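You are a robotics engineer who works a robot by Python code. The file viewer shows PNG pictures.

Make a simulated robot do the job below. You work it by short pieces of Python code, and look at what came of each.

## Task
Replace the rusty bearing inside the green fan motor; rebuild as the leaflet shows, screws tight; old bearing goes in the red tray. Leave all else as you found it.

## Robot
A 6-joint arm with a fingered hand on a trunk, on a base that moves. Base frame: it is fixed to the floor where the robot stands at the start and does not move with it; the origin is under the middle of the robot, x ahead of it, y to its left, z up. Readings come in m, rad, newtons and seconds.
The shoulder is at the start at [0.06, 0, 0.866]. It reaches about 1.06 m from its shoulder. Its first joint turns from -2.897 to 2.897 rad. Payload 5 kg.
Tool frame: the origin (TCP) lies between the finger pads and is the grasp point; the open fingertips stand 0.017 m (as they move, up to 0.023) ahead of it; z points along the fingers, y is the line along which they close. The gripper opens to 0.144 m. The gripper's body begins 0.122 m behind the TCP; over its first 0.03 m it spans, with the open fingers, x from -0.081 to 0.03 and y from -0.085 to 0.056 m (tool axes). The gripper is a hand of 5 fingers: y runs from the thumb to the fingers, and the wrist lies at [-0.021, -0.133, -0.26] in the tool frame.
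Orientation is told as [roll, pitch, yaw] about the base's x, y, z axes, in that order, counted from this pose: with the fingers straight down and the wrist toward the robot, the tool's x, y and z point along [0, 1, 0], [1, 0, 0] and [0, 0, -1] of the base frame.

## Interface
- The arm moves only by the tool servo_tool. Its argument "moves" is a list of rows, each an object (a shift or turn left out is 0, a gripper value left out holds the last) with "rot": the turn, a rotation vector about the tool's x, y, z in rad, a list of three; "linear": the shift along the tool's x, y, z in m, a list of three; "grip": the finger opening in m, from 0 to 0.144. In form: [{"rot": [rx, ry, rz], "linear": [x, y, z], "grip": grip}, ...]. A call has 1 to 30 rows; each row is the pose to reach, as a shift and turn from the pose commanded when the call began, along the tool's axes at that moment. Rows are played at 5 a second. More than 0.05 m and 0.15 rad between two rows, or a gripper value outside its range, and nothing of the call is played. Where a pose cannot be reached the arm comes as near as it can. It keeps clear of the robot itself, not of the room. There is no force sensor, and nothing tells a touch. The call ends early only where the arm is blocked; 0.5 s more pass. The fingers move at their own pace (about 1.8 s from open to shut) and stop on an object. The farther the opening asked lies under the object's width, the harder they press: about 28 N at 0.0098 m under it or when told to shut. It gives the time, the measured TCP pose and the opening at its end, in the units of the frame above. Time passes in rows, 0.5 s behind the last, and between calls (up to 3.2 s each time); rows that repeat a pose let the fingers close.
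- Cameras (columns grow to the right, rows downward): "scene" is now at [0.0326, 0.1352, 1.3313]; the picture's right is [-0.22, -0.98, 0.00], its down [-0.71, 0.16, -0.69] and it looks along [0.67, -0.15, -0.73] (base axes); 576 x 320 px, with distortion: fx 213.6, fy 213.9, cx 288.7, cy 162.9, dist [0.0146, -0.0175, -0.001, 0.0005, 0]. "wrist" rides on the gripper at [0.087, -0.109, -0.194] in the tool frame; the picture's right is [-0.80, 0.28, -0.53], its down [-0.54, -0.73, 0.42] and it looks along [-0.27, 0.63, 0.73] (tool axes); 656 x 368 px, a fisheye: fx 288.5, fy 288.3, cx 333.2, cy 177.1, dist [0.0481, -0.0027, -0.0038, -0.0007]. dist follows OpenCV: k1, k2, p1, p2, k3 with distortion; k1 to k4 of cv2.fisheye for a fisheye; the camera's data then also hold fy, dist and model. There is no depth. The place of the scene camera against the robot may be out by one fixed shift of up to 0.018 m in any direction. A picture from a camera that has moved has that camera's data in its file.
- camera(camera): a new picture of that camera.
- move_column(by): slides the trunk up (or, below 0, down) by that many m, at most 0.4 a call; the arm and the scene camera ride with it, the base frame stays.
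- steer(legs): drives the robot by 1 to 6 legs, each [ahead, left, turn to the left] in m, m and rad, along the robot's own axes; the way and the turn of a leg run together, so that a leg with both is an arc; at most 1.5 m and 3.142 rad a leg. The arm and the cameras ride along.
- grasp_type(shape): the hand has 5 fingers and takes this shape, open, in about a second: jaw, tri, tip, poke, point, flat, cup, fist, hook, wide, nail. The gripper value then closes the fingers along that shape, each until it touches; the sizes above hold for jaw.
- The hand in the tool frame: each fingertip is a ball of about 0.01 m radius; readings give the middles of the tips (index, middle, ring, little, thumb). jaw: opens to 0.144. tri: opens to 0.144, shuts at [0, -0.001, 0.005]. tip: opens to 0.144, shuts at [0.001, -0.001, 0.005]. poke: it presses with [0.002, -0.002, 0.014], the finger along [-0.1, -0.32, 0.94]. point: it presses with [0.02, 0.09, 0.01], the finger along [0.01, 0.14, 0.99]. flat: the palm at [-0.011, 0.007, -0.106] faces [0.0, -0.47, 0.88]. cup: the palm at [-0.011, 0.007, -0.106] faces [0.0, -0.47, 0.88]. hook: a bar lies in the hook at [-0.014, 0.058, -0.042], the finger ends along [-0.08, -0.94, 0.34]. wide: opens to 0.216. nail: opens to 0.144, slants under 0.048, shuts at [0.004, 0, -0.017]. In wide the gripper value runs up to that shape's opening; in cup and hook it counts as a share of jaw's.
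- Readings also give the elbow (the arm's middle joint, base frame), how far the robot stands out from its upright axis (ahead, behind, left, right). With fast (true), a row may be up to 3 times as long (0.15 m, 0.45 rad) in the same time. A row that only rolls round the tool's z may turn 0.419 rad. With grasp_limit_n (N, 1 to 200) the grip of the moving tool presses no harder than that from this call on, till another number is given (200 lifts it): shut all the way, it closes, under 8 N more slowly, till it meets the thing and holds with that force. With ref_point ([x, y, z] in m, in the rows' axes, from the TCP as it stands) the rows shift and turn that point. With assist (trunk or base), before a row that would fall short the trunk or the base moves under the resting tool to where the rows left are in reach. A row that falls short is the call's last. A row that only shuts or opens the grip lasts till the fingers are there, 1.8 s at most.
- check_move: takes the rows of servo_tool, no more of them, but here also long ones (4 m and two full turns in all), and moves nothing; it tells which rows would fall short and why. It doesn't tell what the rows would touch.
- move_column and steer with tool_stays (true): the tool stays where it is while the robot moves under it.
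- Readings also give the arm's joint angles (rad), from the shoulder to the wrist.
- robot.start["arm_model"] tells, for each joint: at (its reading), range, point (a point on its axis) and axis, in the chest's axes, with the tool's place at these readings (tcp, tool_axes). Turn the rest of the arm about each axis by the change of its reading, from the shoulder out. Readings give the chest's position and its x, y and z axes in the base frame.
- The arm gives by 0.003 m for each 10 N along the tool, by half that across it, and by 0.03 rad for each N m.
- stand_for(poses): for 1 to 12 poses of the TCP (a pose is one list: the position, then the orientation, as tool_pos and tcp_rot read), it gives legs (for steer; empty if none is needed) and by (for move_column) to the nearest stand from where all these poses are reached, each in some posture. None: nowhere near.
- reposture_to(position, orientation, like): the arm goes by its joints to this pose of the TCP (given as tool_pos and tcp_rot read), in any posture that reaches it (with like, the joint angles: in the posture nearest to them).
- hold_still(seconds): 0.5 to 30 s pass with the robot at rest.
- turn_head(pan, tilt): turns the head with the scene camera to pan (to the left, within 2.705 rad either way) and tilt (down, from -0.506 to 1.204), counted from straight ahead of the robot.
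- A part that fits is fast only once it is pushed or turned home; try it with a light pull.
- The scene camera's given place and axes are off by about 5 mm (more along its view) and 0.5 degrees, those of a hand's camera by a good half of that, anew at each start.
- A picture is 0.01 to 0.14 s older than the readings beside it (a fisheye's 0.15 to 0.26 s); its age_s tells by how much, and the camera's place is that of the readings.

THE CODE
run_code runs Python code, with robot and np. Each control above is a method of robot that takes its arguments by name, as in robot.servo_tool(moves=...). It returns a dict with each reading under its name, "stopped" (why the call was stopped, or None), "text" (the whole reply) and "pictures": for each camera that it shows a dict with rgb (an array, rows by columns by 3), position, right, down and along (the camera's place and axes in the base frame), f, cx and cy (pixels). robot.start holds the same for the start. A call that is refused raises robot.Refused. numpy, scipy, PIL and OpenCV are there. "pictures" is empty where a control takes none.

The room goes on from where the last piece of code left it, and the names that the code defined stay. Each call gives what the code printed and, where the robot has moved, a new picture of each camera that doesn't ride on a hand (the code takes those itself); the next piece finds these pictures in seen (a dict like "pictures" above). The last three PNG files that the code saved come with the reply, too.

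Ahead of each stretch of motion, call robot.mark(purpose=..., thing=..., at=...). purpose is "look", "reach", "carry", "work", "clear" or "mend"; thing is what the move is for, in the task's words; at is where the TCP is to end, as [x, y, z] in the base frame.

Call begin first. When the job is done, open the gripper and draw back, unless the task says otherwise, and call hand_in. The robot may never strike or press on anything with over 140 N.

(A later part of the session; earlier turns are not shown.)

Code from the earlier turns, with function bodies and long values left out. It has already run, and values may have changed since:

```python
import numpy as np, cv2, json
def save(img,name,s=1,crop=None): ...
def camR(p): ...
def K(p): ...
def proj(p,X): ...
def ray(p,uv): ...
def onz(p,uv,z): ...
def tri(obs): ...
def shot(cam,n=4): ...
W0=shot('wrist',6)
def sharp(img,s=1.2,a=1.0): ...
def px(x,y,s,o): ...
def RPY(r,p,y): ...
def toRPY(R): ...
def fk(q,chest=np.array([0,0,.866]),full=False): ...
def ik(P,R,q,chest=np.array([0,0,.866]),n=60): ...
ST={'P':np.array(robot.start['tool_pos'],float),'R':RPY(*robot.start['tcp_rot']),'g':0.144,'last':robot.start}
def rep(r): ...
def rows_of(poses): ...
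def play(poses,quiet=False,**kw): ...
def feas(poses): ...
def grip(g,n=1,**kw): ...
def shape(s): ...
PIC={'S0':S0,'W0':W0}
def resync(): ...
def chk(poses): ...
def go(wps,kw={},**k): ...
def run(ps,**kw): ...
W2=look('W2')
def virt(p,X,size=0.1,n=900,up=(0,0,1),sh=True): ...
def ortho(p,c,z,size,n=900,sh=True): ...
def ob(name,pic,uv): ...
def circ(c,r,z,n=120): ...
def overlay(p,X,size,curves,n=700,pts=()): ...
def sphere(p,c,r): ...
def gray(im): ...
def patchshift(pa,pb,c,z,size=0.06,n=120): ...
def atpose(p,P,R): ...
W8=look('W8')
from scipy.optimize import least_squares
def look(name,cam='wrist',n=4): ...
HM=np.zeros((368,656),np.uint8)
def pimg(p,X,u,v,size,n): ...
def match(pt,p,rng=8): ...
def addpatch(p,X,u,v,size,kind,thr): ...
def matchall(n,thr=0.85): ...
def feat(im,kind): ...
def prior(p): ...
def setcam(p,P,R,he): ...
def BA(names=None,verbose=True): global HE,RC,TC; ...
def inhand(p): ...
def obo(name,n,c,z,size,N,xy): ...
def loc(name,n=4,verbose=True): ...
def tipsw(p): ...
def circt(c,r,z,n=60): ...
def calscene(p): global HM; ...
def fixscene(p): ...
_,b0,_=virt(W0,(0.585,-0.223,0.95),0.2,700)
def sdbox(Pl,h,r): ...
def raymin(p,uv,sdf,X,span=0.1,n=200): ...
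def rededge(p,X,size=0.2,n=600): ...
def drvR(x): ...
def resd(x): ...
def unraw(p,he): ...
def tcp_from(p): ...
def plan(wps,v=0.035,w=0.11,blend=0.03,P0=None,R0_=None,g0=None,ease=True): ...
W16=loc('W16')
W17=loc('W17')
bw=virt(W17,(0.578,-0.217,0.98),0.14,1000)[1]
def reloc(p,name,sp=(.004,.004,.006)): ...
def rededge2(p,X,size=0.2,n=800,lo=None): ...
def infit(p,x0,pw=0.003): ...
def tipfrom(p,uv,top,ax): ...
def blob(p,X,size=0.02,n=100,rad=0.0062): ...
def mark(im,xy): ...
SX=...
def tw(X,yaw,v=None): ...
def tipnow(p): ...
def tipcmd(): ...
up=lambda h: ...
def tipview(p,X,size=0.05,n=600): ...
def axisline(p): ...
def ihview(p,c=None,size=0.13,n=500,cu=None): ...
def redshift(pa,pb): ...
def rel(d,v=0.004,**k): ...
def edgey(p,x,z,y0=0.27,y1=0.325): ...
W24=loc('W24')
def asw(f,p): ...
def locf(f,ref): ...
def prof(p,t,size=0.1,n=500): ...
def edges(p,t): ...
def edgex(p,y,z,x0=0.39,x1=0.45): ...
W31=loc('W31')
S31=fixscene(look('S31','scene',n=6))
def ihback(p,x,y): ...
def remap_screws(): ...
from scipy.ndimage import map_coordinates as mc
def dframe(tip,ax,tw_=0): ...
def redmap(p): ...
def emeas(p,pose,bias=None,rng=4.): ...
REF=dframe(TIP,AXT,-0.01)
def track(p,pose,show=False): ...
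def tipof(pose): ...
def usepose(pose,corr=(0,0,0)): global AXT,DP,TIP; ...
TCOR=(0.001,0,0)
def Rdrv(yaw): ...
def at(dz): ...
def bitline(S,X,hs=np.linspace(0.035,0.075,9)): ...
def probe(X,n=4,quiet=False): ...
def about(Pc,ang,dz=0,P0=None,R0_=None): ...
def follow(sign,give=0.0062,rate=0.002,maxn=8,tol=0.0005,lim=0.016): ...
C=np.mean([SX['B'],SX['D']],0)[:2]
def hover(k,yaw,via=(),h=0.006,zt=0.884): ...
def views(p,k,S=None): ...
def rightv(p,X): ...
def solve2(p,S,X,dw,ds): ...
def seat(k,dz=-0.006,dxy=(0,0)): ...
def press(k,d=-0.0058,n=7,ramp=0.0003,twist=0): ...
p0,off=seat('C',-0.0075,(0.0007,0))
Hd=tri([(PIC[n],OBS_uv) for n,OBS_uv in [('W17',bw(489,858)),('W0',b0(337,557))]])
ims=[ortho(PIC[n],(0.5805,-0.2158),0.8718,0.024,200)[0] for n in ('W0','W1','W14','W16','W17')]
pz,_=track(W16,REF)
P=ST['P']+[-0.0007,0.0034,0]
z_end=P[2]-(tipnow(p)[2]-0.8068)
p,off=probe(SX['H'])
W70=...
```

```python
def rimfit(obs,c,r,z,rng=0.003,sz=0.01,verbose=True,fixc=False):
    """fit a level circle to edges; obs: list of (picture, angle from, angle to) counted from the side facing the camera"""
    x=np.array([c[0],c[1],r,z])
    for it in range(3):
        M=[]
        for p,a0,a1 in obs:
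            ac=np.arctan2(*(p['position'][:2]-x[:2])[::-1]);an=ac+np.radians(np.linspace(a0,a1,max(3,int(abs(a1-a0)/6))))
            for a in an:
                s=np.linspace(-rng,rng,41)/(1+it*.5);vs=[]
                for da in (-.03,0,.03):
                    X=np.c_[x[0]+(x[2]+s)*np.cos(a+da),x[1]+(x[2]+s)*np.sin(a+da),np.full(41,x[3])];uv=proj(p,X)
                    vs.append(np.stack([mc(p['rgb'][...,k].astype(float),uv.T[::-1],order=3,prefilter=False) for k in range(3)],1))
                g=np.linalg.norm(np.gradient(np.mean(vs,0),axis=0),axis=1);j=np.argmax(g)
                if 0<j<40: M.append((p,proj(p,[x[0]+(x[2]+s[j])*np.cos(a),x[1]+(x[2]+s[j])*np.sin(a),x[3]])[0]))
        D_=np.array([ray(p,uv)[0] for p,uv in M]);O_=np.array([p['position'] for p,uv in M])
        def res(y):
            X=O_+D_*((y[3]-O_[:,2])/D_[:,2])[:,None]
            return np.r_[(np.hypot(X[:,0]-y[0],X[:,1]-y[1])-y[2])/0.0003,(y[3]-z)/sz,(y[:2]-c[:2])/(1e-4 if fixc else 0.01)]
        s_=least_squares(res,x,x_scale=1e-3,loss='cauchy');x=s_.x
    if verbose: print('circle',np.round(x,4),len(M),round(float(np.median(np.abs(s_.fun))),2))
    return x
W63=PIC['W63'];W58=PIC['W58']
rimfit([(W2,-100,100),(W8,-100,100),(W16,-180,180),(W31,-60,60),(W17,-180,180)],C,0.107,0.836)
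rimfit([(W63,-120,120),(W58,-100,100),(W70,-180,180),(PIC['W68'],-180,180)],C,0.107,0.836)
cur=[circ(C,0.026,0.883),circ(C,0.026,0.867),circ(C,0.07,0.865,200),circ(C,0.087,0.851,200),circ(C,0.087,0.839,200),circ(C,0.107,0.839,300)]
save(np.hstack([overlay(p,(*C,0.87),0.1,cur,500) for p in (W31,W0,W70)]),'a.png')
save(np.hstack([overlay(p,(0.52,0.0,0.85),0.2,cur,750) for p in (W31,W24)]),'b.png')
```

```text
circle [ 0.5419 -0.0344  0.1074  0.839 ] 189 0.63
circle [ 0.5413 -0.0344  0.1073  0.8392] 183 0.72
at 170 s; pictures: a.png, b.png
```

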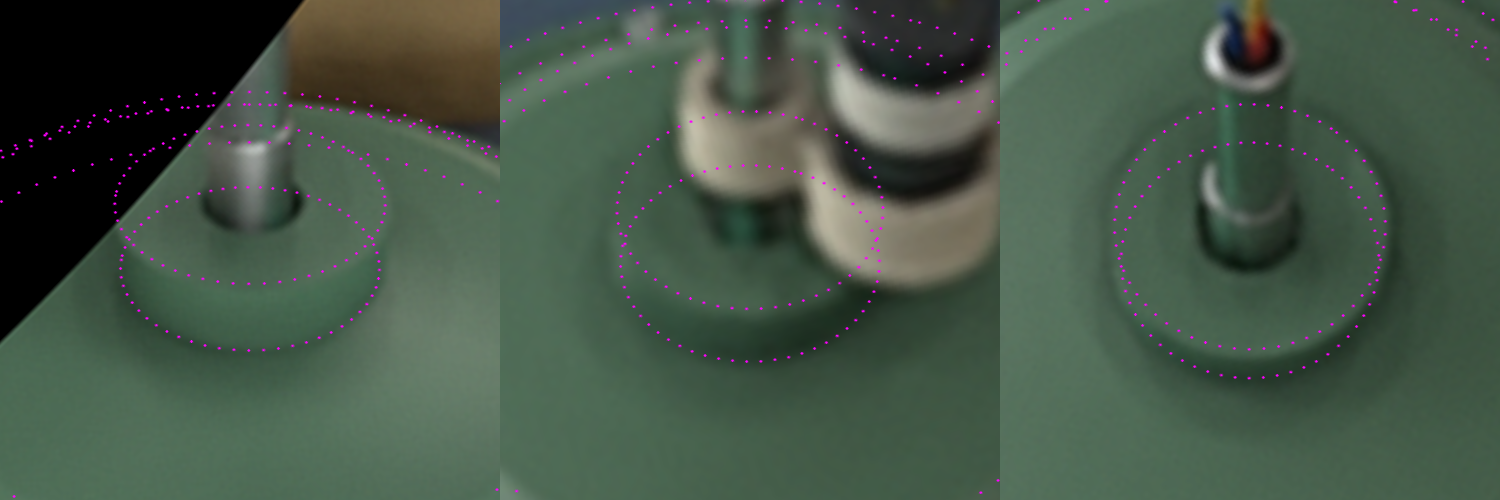

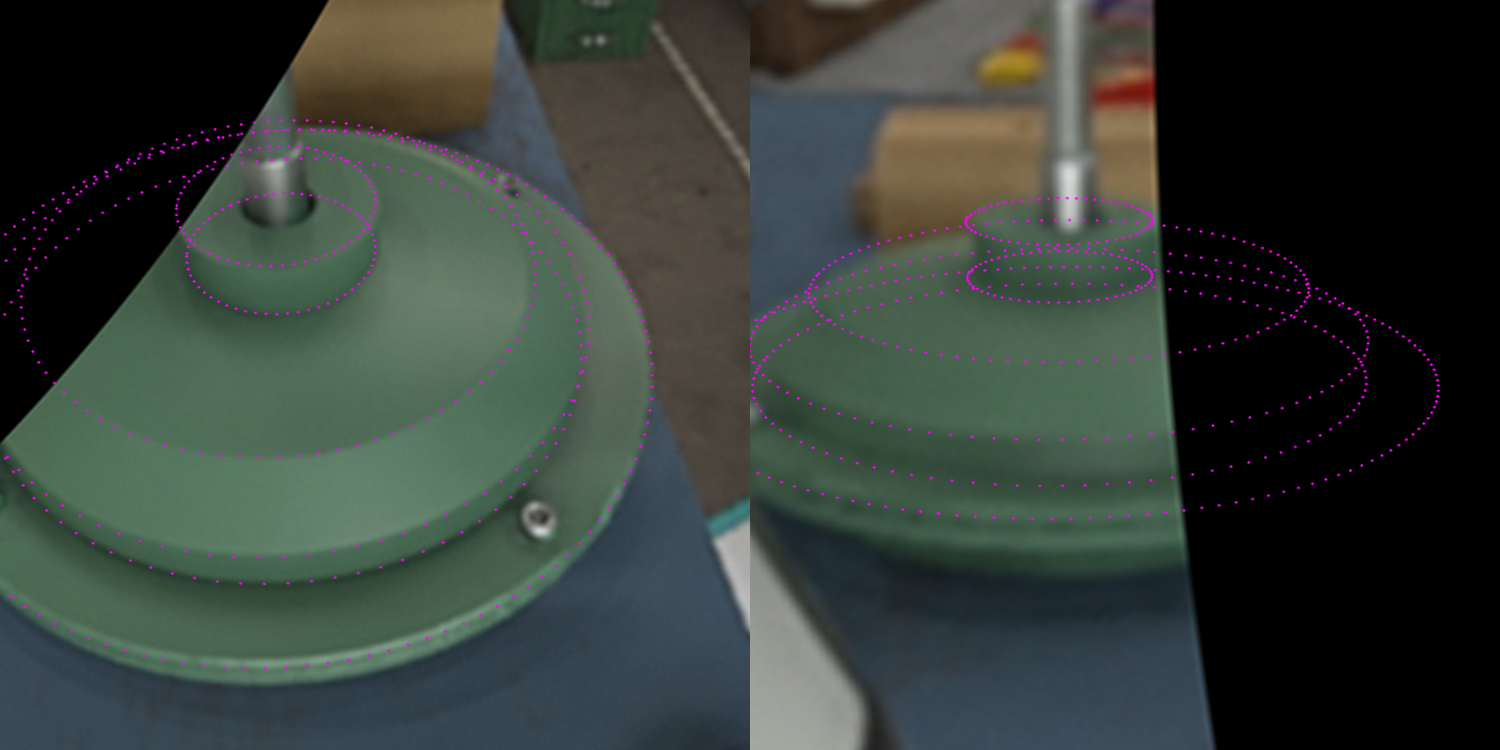

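```python
C=np.array([0.5415,-0.0344]);YV=0.0
Pcov=np.array([C[0]-0.0018,C[1]+0.001,0.8812])
robot.mark(purpose='reach',thing='top cover of the fan motor',at=list(map(float,Pcov)))
P=ST['P'].copy()
r=go([(P+up(.095),None,0.06,0.028),((0.55,-0.09,1.06),RPY(-0.08,0,0.05),0.072),((Pcov[0],Pcov[1],0.99),RPY(0,0,YV),0.074),(Pcov,None,None,0.024)],blend=0.022)
W71=loc('W71');print(r['fingertips'])
save(sharp(W71['rgb']),'a.png',2.2)
save(overlay(W71,(*C,0.885),0.13,cur[:2]+[sphere(W71,c,.01) for c in tipsw(W71)],800),'b.png')
```

```text
t 173.2 pos [0.5407, -0.0342, 0.8833] rot [0.001, 0.002, 0.003] w 0.073 | err mm [ 1.  -0.8  2.1] mrad [1. 2. 3.] stopped None
W71 41 pose [ 0.5409 -0.034   0.8839] [0.0004 0.0042 0.0038] vs cmd [ 1.2 -0.6  2.7] [0.4 4.2 3.8]
[[0.0111, 0.0476, 0.0056], [-0.0119, 0.0474, 0.0055], [-0.0348, -0.0099, -0.0796], [-0.0504, -0.0125, -0.0883], [-0.0006, -0.0484, 0.0039]]
at 173 s; pictures: scene, a.png, b.png
```

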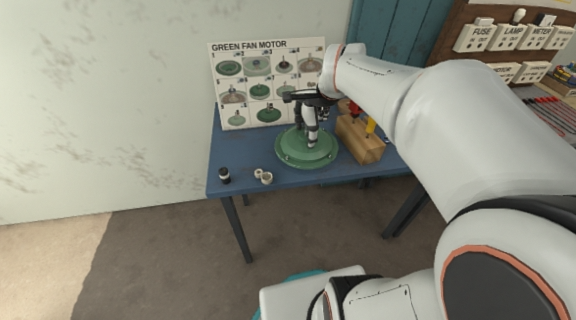

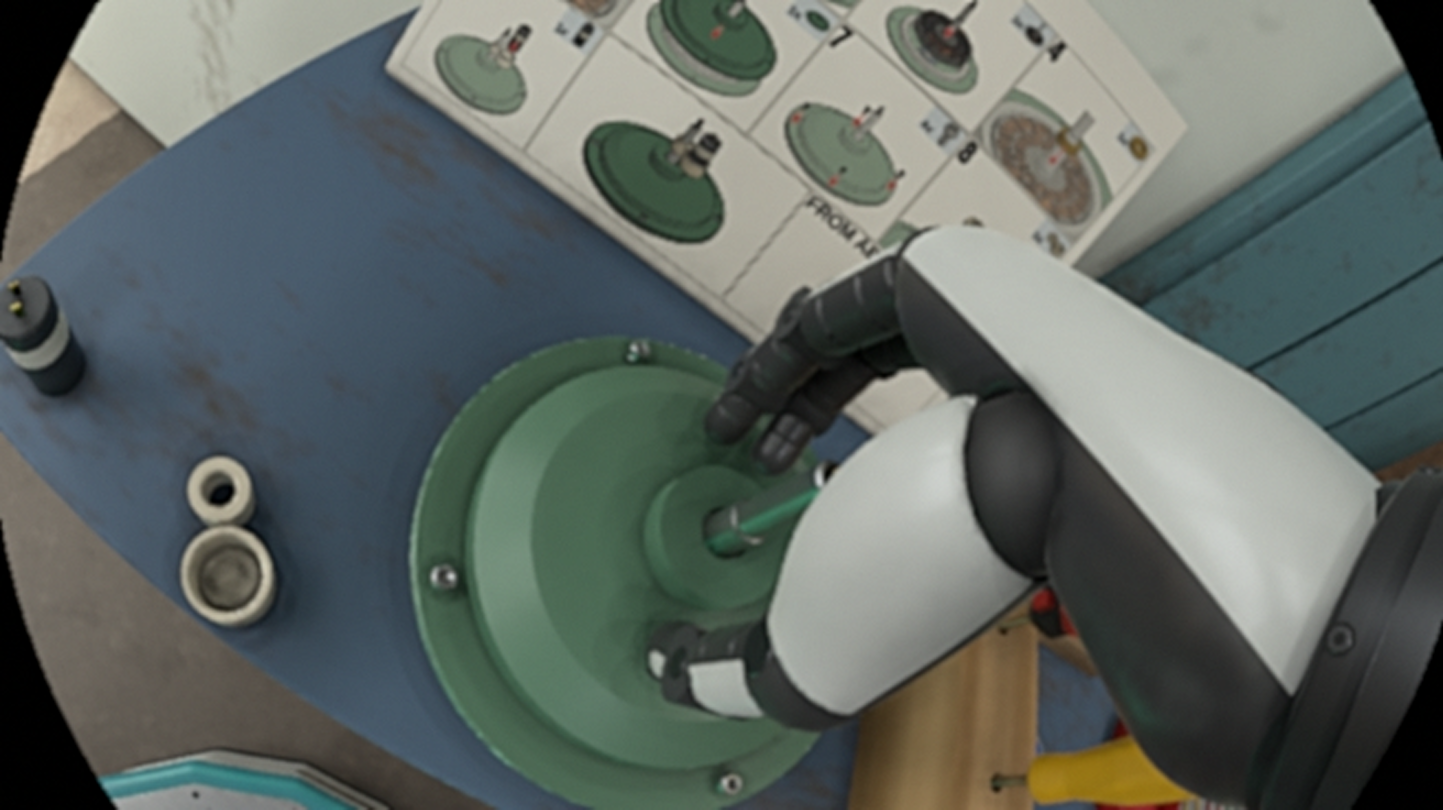

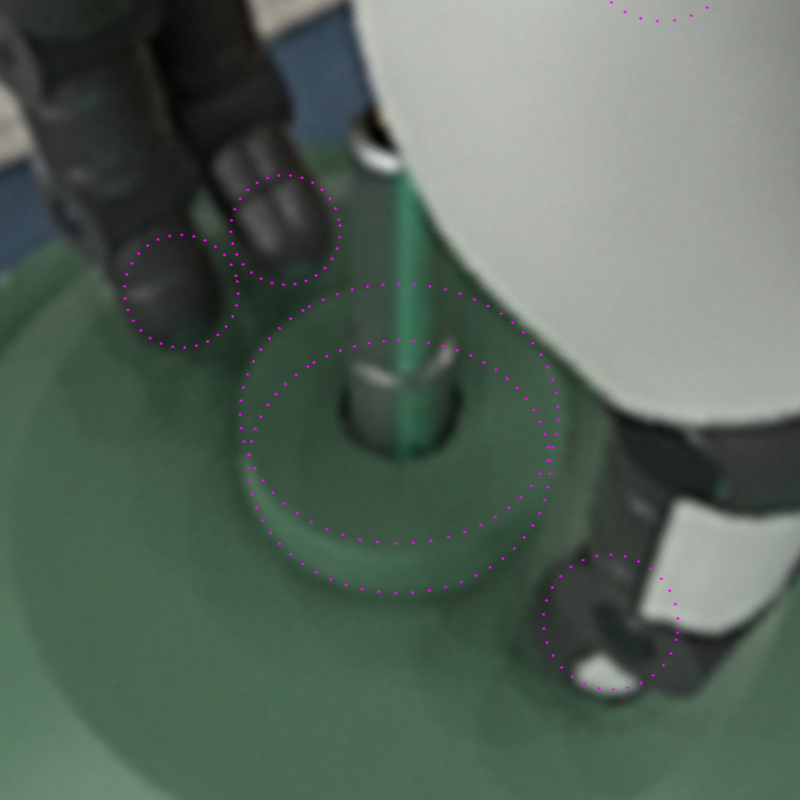

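```python
Pcov=Pcov-up(0.002)
robot.mark(purpose='work',thing='top cover: lift off',at=list(map(float,Pcov+up(.012))))
r=play([(Pcov,ST['R'],0.066),(Pcov,ST['R'],0.036)],grasp_limit_n=200);print(r['fingertips'])
W72=loc('W72',8)
r=go([(Pcov+up(.012),)],v=0.003);print(r['fingertips'])
W73=loc('W73',6);W73['use']=False
save(np.hstack([sharp(p['rgb'])[140:368,170:400] for p in (W72,W73)]),'a.png',3.3)
S73=fixscene(look('S73','scene',n=6));save(virt(S73,(*C,0.86),0.3,700)[0],'b.png')
```

```text
t 174.5 pos [0.5408, -0.034, 0.8838] rot [-0.001, -0.008, 0.004] w 0.0463 | err mm [ 1.1 -0.6  4.6] mrad [-1. -8.  4.] stopped None
[[0.0122, 0.0299, 0.0057], [-0.013, 0.0314, 0.0054], [-0.035, -0.0102, -0.0802], [-0.0513, -0.012, -0.0888], [0.0002, -0.0367, 0.0043]]
W72 41 pose [ 0.5419 -0.0342  0.8836] [-0.002  -0.0066  0.0039] vs cmd [ 2.2 -0.8  4.4] [-2.  -6.6  3.9]
t 176.2 pos [0.5408, -0.0332, 0.8957] rot [0.0, -0.005, 0.002] w 0.0356 | err mm [1.1 0.2 4.5] mrad [ 0. -5.  2.] stopped None
[[0.0128, 0.0231, 0.0051], [-0.0119, 0.024, 0.0042], [-0.0357, -0.007, -0.09], [-0.0511, -0.009, -0.097], [-0.0004, -0.0249, 0.0026]]
W73 42 pose [ 0.5413 -0.0344  0.8958] [ 0.0007 -0.0057  0.0026] vs cmd [ 1.6 -1.   4.6] [ 0.7 -5.7  2.6]
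at 176 s; pictures: scene, a.png, b.png
```

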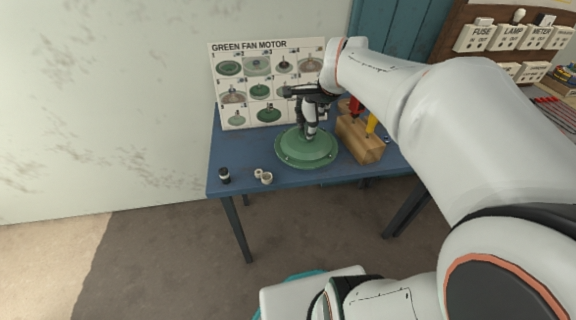

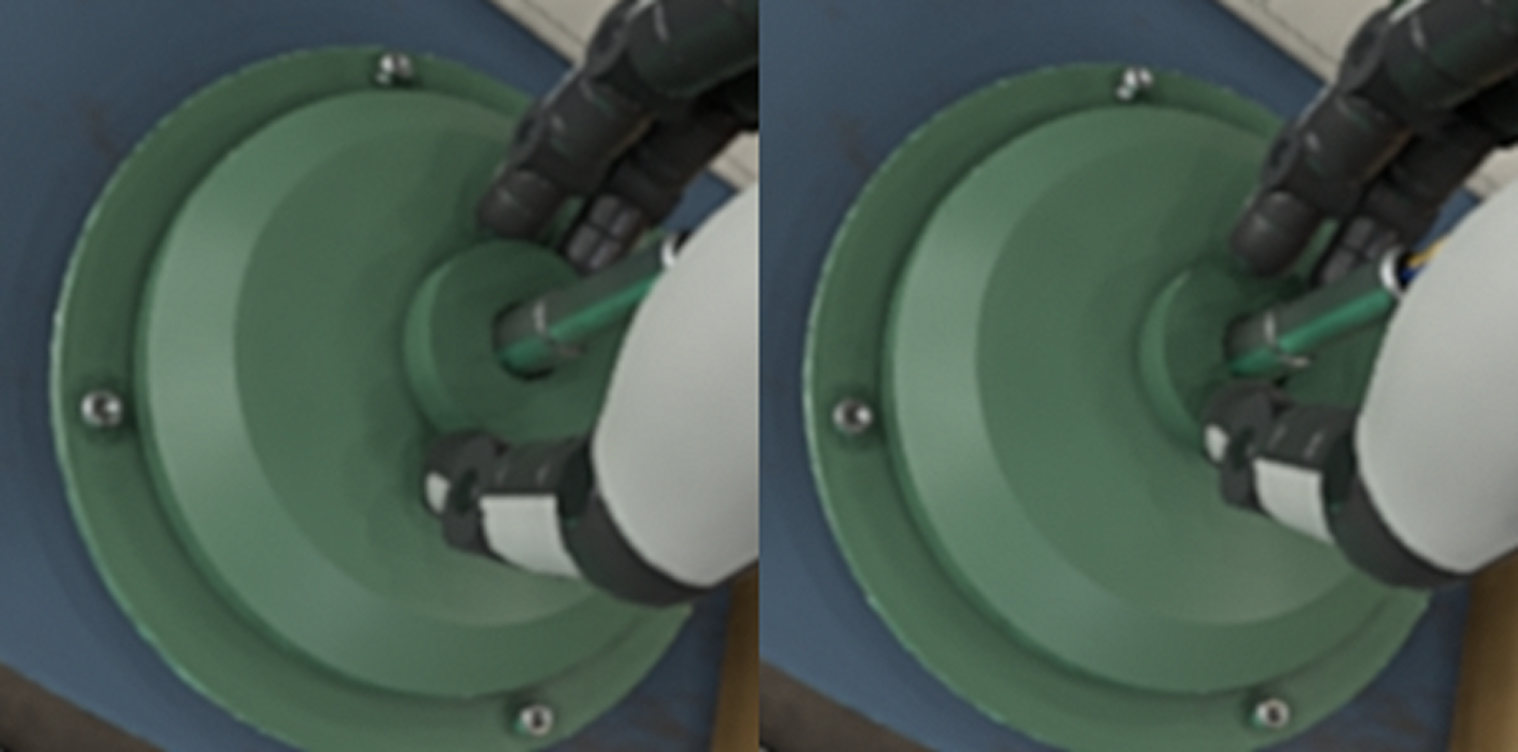

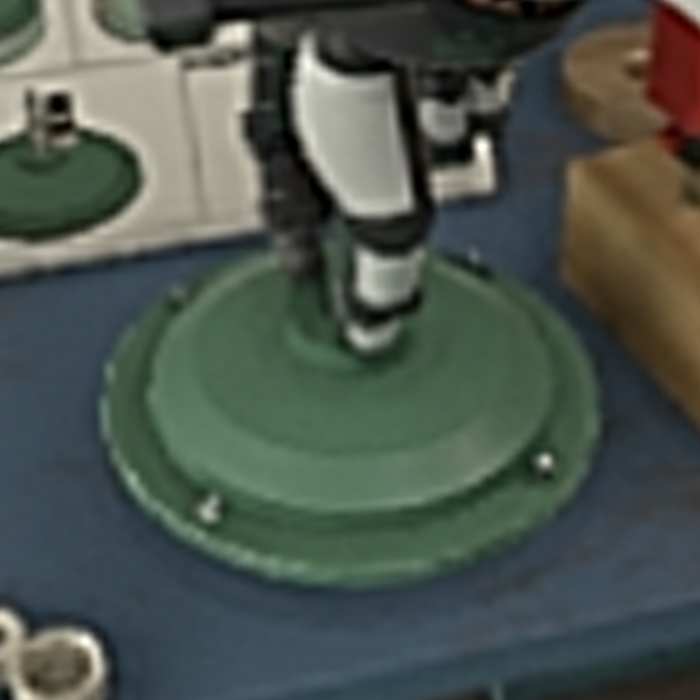

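```python
W68=PIC['W68']
def screws(ps,ks='ABCD',z=0.8465,guess=None):
    out={}
    for k in ks:
        g=(guess or SXn)[k];ob_=[]
        for p in ps:
            uv=proj(p,g)[0]
            if not(5<uv[0]<650 and 5<uv[1]<362) or HM[int(uv[1]),int(uv[0])]: continue
            ob_.append((p,proj(p,blob(p,[g[0],g[1],z],rad=0.0066))[0]))
        if len(ob_)>=2:
            X,e=tri(ob_);out[k]=X;print(k,len(ob_),X,'res',np.abs(e).max(),'r %.4f ang %.2f'%(np.linalg.norm(X[:2]-C),np.degrees(np.arctan2(*(X[:2]-C)[::-1]))))
    return out
def onring(a,z=0.8465): return np.array([C[0]+0.0972*np.cos(np.radians(a)),C[1]+0.0972*np.sin(np.radians(a)),z])
SXn={k:onring(34.6+90*i) for i,k in enumerate('DABC')}
o_=screws([W68,PIC['W69'],W70,W71,W72]);print('after');o2_=screws([W68,W70,W73])
for p in (W71,W72,W73): rimfit([(p,-100,100)],C,0.1073,0.8392,sz=1e-4)
save(np.vstack([np.hstack([overlay(p,SXn[k],0.024,[],250,[SXn[k]]) for p in (W68,W70,W71,W72,W73)]) for k in 'ABCD']),'a.png')
```

```text
A 5 [0.4858 0.0446 0.8474] res 0.2 r 0.0967 ang 125.18
B 3 [ 0.4627 -0.0891  0.8347] res 0.1 r 0.0959 ang -145.25
C 3 [ 0.6007 -0.1148  0.8394] res 0.2 r 0.0999 ang -53.67
D 5 [0.6241 0.0227 0.8461] res 0.8 r 0.1004 ang 34.66
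after
A 3 [0.4857 0.0449 0.8466] res 0.5 r 0.0970 ang 125.12
B 2 [ 0.4625 -0.0894  0.8388] res 0.0 r 0.0962 ang -145.16
C 2 [ 0.6008 -0.1149  0.8389] res 0.1 r 0.1000 ang -53.62
D 3 [0.6249 0.0231 0.8452] res 0.3 r 0.1014 ang 34.59
circle [ 0.5411 -0.0344  0.1074  0.8392] 29 0.63
circle [ 0.5409 -0.0345  0.1074  0.8392] 28 0.5
circle [ 0.5407 -0.034   0.1076  0.8392] 29 0.27
at 176 s; pictures: a.png
```

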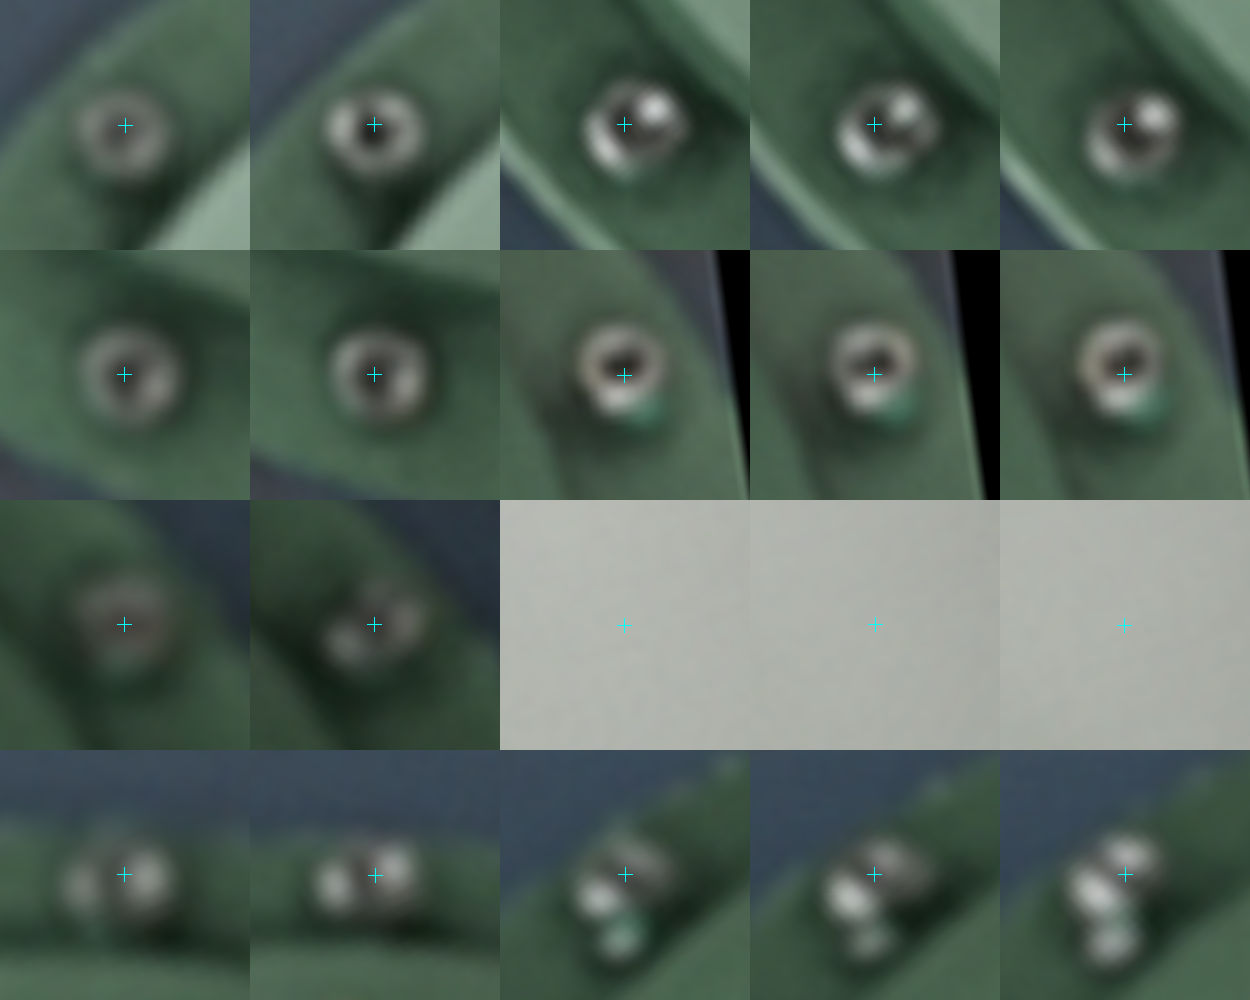

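```python
robot.mark(purpose='mend',thing='top cover: grip the hub again',at=list(map(float,Pcov)))
Rv=RPY(0,-0.03,YV);Pcov=np.array([C[0]-0.0022,C[1]+0.0008,0.8795])
r=play([(ST['P']+up(.003),ST['R'],0.07)])
r=go([(Pcov,Rv,0.068)],v=0.006)
W74=loc('W74',2);W74['use']=False
r=grip(0.03);print(r['fingertips'])
W75=loc('W75',6);W75['use']=False
def coverz(p,c=None,z0=0.8392):
    x=rimfit([(p,-100,100)],C if c is None else c,0.1073,z0,sz=0.01,verbose=False,fixc=False);return x
def rimz(p,z0=0.8392,c=None):
    """height and centre of the flange's rim, its radius known"""
    c=C if c is None else c;x=rimfit([(p,-115,115)],c,0.1074,z0,sz=1e-5,verbose=False)
    s=0.1074/x[2];cam=p['position'];return np.r_[cam[:2]+(x[:2]-cam[:2])*s,cam[2]+(x[3]-cam[2])*s]
print(rimz(W72),rimz(W75))
for i in range(3):
    r=play([(ST['P']+up(.0022),Rv,None)]*3);p=loc('Wt',3);p['use']=False;print(r['fingertips'][0],r['fingertips'][1],r['fingertips'][4],rimz(p))
save(np.hstack([sharp(q['rgb'])[140:368,170:400] for q in (W75,p)]),'a.png',3.3)
```

```text
t 177.5 pos [0.5404, -0.0348, 0.8949] rot [0.0, 0.001, 0.003] w 0.0692 | err mm [ 0.7 -1.4  0.7] mrad [-0.  1.  3.] stopped None
t 178.6 pos [0.5417, -0.0358, 0.8834] rot [-0.001, -0.027, 0.003] w 0.0684 | err mm [ 2.4 -2.2  3.9] mrad [-1.  3.  3.] stopped None
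W74 41 pose [ 0.5416 -0.034   0.8827] [-0.0018 -0.0274  0.0036] vs cmd [ 2.3 -0.4  3.2] [-1.8  2.6  3.6]
t 180.1 pos [0.5415, -0.0329, 0.8829] rot [-0.002, -0.02, 0.006] w 0.0418 | err mm [2.2 0.7 3.4] mrad [-2. 10.  6.] stopped None
[[0.0137, 0.0296, 0.0055], [-0.0134, 0.0312, 0.0053], [-0.0346, -0.0097, -0.0865], [-0.051, -0.0098, -0.0968], [-0.0007, -0.0346, 0.004]]
W75 41 pose [ 0.5414 -0.0335  0.8835] [-0.0014 -0.0198  0.006 ] vs cmd [2.1 0.1 4. ] [-1.4 10.2  5.9]
[ 0.541  -0.0344  0.8397] [ 0.5408 -0.034   0.8395]
t 181.1 pos [0.5406, -0.0347, 0.8961] rot [-0.003, -0.038, 0.003] w 0.0225 | err mm [ 1.3 -1.1 14.4] mrad [-3. -8.  3.] stopped stopped in row 3: the arm was blocked; the commanded pose is now the measured one
t: 181.1
tool_pos: [0.5406, -0.0347, 0.8961]
tcp_rot: [-0.003, -0.038, 0.003]
gripper_width: 0.0225
shape: tri
fingertips: [[0.0115, 0.0087, 0.0013], [-0.0127, 0.0129, 0.0013], [-0.0354, -0.0065, -0.0925], [-0.0525, -0.0078, -0.101], [0.0017, -0.0087, -0.0013]]
joint angles: [0.162, -0.293, 0.0, 2.117, -0.028, 0.75, -0.457]
elbow: [-0.0043, 0.011, 1.2127]
joints allow a turn about the tool's z of: [4.014, -1.92]
trunk travel left (down, up): [-0.275, 0.315]
robot x, y, heading: [0.0022, 0.0025, -0.002]
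stands out: [0.613, 0.319, 0.319, 0.319]
chest position: [-0.0007, 0.0002, 0.8663]
chest axes: [[1.0, 0.0, 0.0003], [0.0, 1.0, -0.0003], [-0.0003, 0.0003, 1.0]]
head pan, tilt: [-0.22, 0.813]
stopped in row 3: the arm was blocked; the commanded pose is now the measured one
Wt 42 pose [ 0.5397 -0.0344  0.8941] [-0.0001 -0.0327  0.0013] vs cmd [ 0.4 -0.8 12.4] [-0.1 -2.7  1.3]
[0.0115, 0.0087, 0.0013] [-0.0127, 0.0129, 0.0013] [0.0017, -0.0087, -0.0013] [ 0.5416 -0.034   0.8397]
t 182.2 pos [0.5426, -0.0335, 0.8994] rot [-0.004, -0.038, -0.001] w 0.0156 | err mm [ 3.3  0.1 15.5] mrad [-4. -8. -1.] stopped None
Wt 42 pose [ 0.544  -0.0344  0.8985] [-0.0038 -0.0367  0.002 ] vs cmd [ 4.7 -0.8 14.6] [-3.8 -6.7  1.9]
[0.0121, 0.0133, 0.0066] [-0.0121, 0.0166, 0.0048] [0.0013, -0.0167, 0.0031] [ 0.5421 -0.034   0.8396]
t 183.3 pos [0.543, -0.0331, 0.9003] rot [-0.003, -0.034, 0.003] w 0.0287 | err mm [ 3.7  0.5 14.2] mrad [-3. -4.  3.] stopped None
Wt 42 pose [ 0.5438 -0.0339  0.8995] [-0.0032 -0.0344  0.0019] vs cmd [ 4.5 -0.3 13.4] [-3.2 -4.4  1.8]
[0.0117, 0.0249, 0.006] [-0.012, 0.0247, 0.005] [-0.0001, -0.0269, 0.005] [ 0.5409 -0.034   0.8397]
at 183 s; pictures: scene, a.png
```

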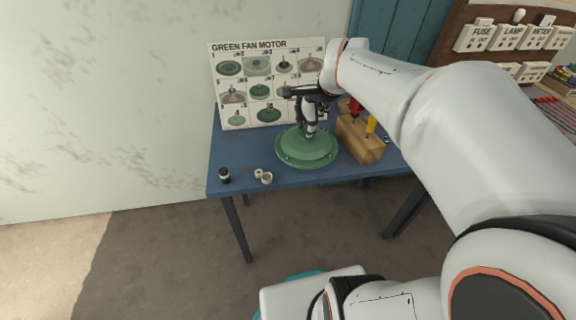

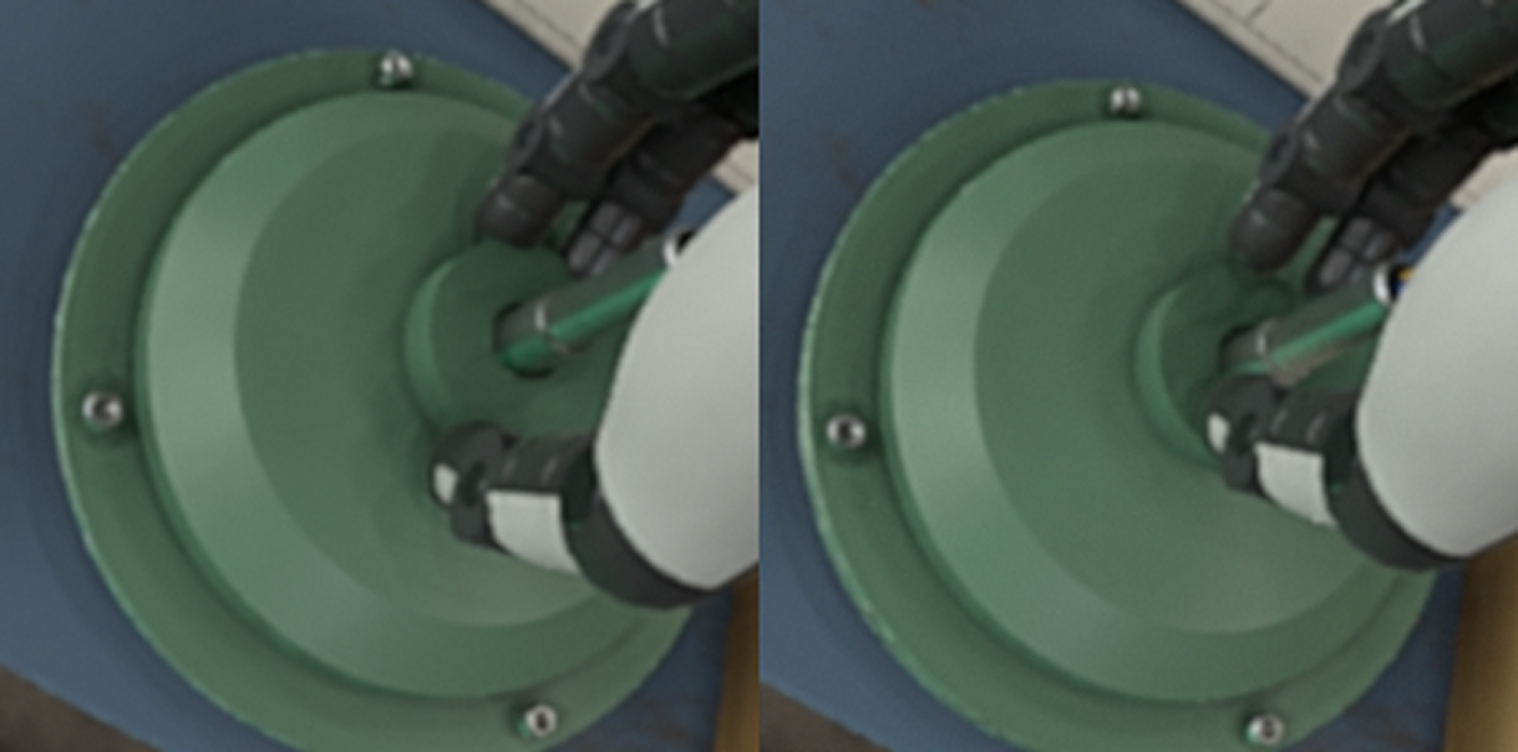

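```python
resync();print(ST['P'],toRPY(ST['R']))
def play(poses,quiet=False,**kw):
    r=None
    for i in range(0,len(poses),30):
        ch=poses[i:i+30]
        r=robot.servo_tool(moves=rows_of(ch),**kw)
        ST['P']=np.array(ch[-1][0],float);ST['R']=ch[-1][1]
        for c in ch:
            if c[2] is not None: ST['g']=c[2]
        ST['last']=r
        if not quiet or r['stopped']: rep(r)
        if r['stopped']: resync();raise RuntimeError('stopped')
    return r
cur=[circ(C,0.0265,0.883),circ(C,0.0265,0.867)]
save(np.hstack([overlay(p,(*C,0.88),0.1,cur+[sphere(p,c,.0085) for c in tipsw(p)[[0,1,4]]],750) for p in (W74,W75)]),'a.png')
save(np.hstack([virt(W31,(*C,0.878),0.07,700)[0],virt(W24,(*C,0.878),0.07,700)[0]]),'b.png')
save(virt(S31,(0.385,0.05,0.875),0.14,800)[0],'c.png')
```

```text
[ 0.543  -0.0331  0.9003] [-0.003 -0.034  0.003]
at 183 s; pictures: a.png, b.png, c.png
```

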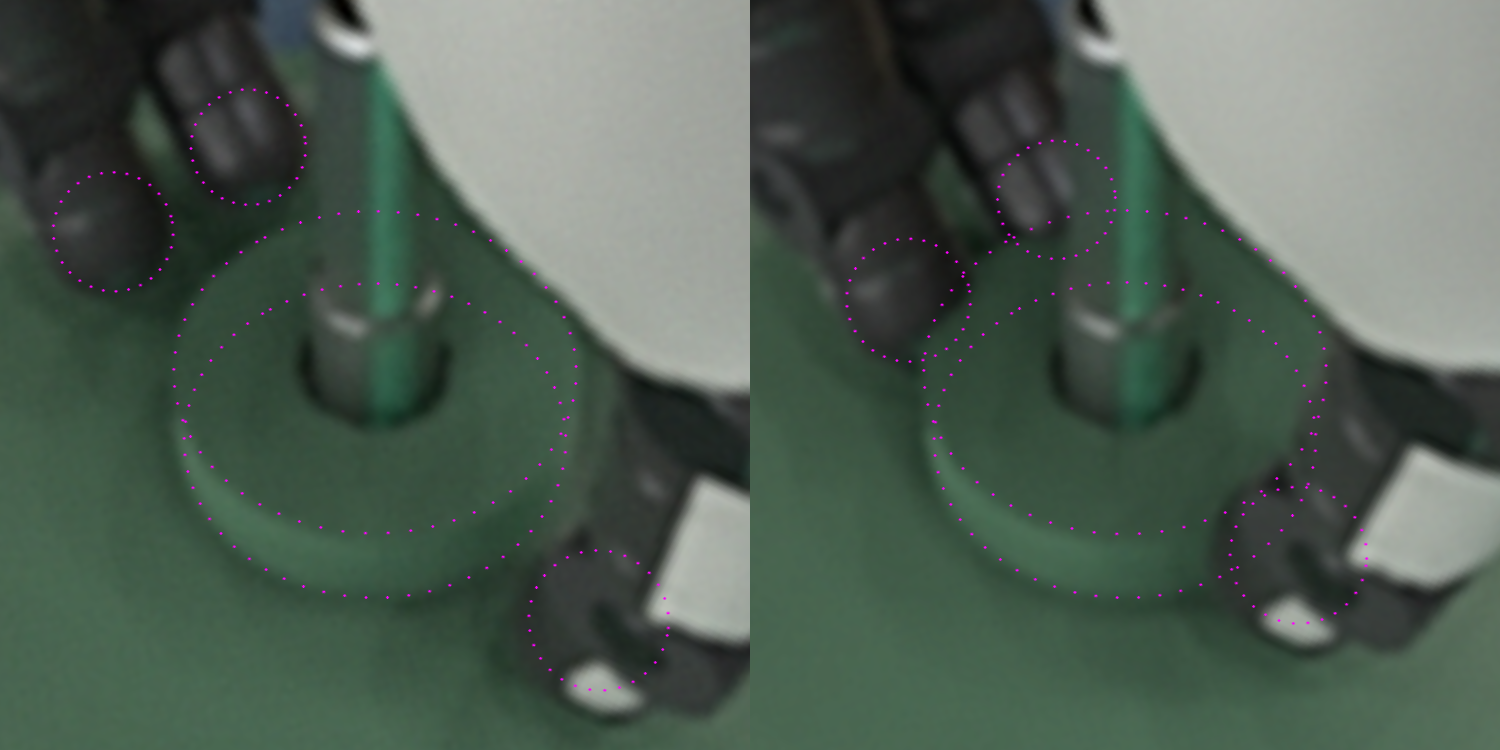

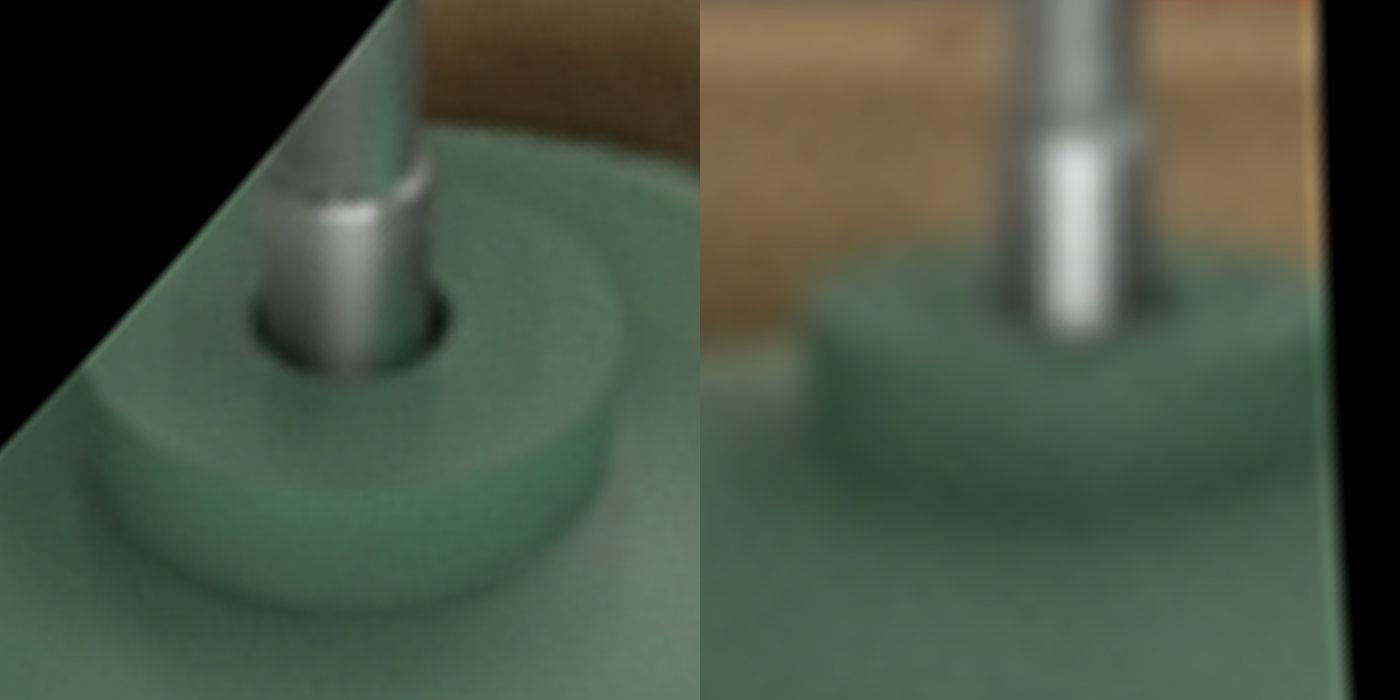

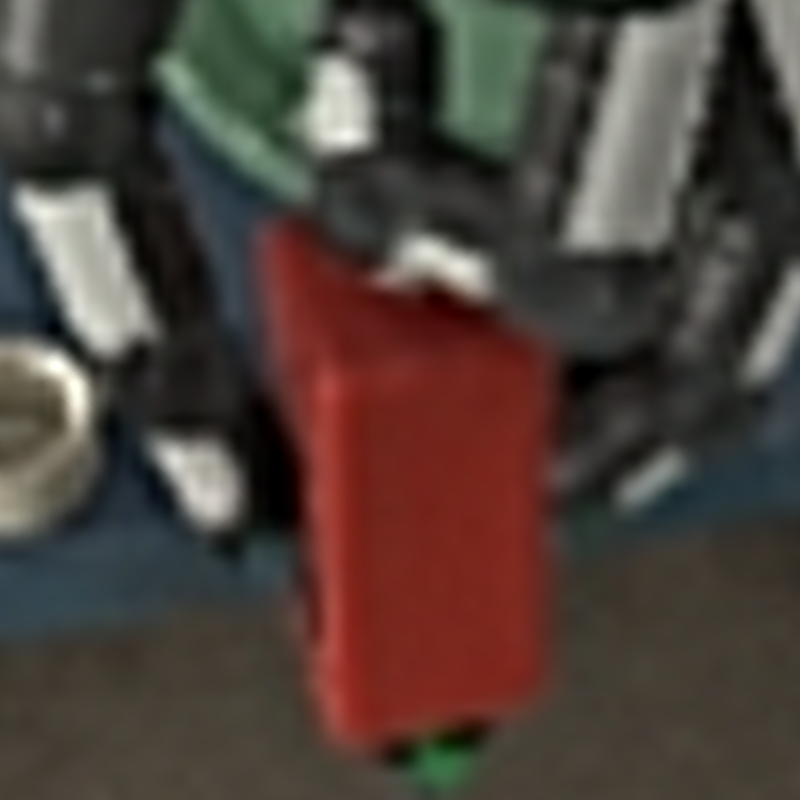

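```python
robot.mark(purpose='mend',thing='top cover: change to a nail pinch',at=[0.541,-0.035,0.985])
r=go([((0.5415,-0.0344,0.93),RPY(0,0,YV),0.045),((0.5405,-0.036,0.985),None,0.06)],v=0.03)
shape('nail')
r=grip(0.06);print(r['fingertips'])
W76=loc('W76');S76=fixscene(look('S76','scene',n=6))
save(np.hstack([overlay(W76,ST['P']+up(.02),0.14,[sphere(W76,c,.0085) for c in tipsw(W76)],700),overlay(S76,ST['P']+up(.02),0.2,[],700)]),'a.png')
```

```text
t 184.7 pos [0.5401, -0.0367, 0.9799] rot [0.005, -0.003, 0.001] w 0.0576 | err mm [-0.4 -0.7 -5.1] mrad [ 5. -3.  1.] stopped None
t 185.6 pos [0.5401, -0.0367, 0.9797] rot [0.005, -0.003, 0.001] w 0.1385 | err mm [-0.4 -0.7 -5.3] mrad [ 5. -3.  1.] stopped None
[[0.0002, 0.0815, 0.0041], [-0.0121, -0.0052, -0.0617], [-0.036, -0.0106, -0.0793], [-0.051, -0.0119, -0.0876], [0.0002, -0.0819, 0.0032]]
t 187.7 pos [0.5401, -0.0367, 0.9796] rot [0.005, -0.003, 0.001] w 0.0603 | err mm [-0.4 -0.7 -5.4] mrad [ 5. -3.  1.] stopped None
[[-0.0001, 0.04, -0.0054], [-0.0134, -0.0043, -0.0667], [-0.035, -0.0099, -0.0776], [-0.051, -0.0119, -0.0876], [0.0011, -0.0411, -0.0059]]
W76 39 pose [ 0.5394 -0.0369  0.9802] [ 0.0031 -0.0024  0.0013] vs cmd [-1.1 -0.9 -4.8] [ 3.1 -2.4  1.3]
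at 188 s; pictures: scene, a.png
```

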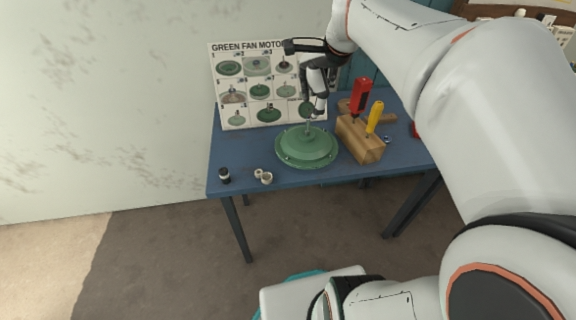

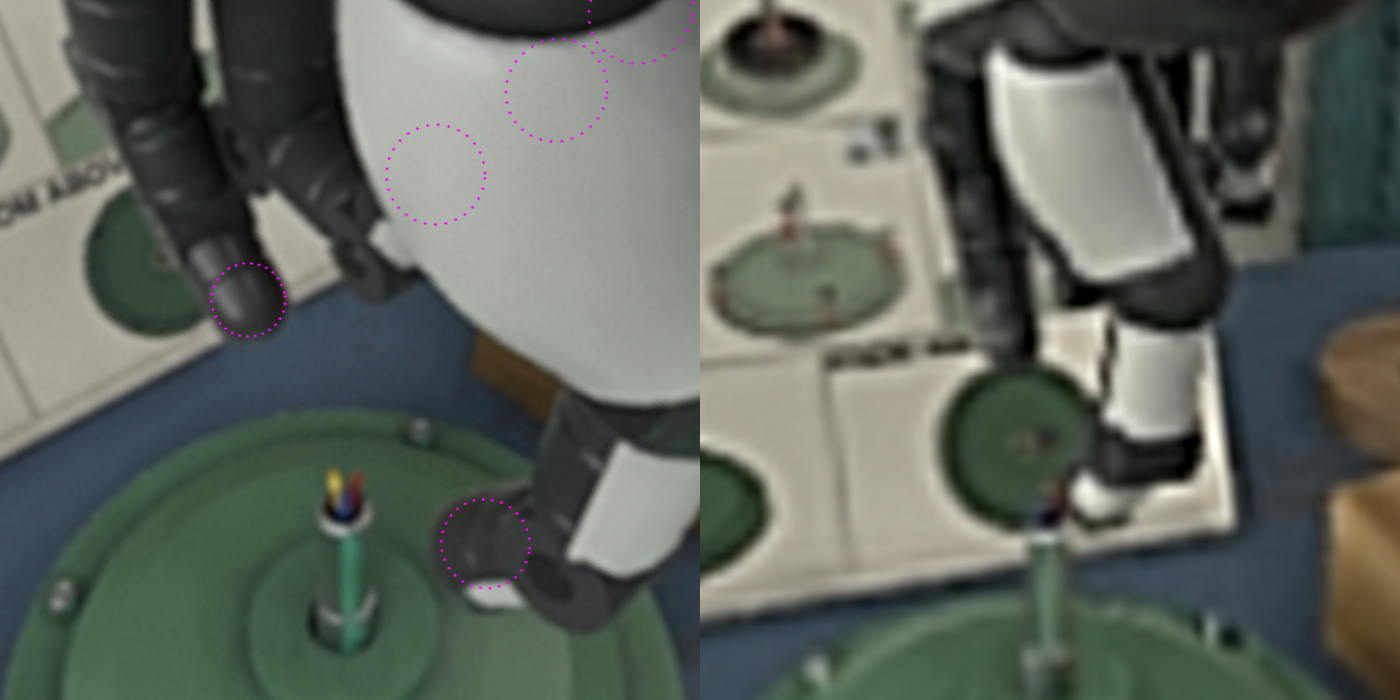

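```python
resync();ST['P']=ST['P']-[0.0003,-0.0007,0];ST['R']=RPY(0.002,-0.001,0)
Rv=RPY(0.2,0,YV);Pcov=np.array([C[0]-0.0008,C[1]+0.0002,0.8725])
robot.mark(purpose='reach',thing='top cover of the fan motor',at=list(map(float,Pcov)))
r=go([(Pcov+up(.085),Rv,0.063,0.012),(Pcov+up(.012),None,None,0.02),(Pcov,None,None,0.006)],blend=0.005);print(r['fingertips'])
W77=loc('W77');W77['use']=False
save(np.hstack([overlay(W77,(*C,0.9),0.14,cur+[sphere(W77,c,.0085) for c in tipsw(W77)[[0,1,4]]],750),overlay(fixscene(look('Sx','scene',n=6)),(*C,0.9),0.16,cur,750)]),'a.png')
```

```text
t 189.9 pos [0.5412, -0.0354, 0.8758] rot [0.2, 0.002, 0.004] w 0.0631 | err mm [ 0.5 -1.2  3.3] mrad [-0.  2.  4.] stopped None
[[-0.0003, 0.0422, -0.0017], [-0.0122, -0.0047, -0.067], [-0.035, -0.0099, -0.0776], [-0.0514, -0.012, -0.0877], [0.0008, -0.0436, -0.0043]]
W77 46 pose [ 0.5411 -0.0354  0.8756] [0.1984 0.0049 0.0054] vs cmd [ 0.4 -1.2  3.1] [-1.6  4.9  5.4]
at 190 s; pictures: scene, a.png
```

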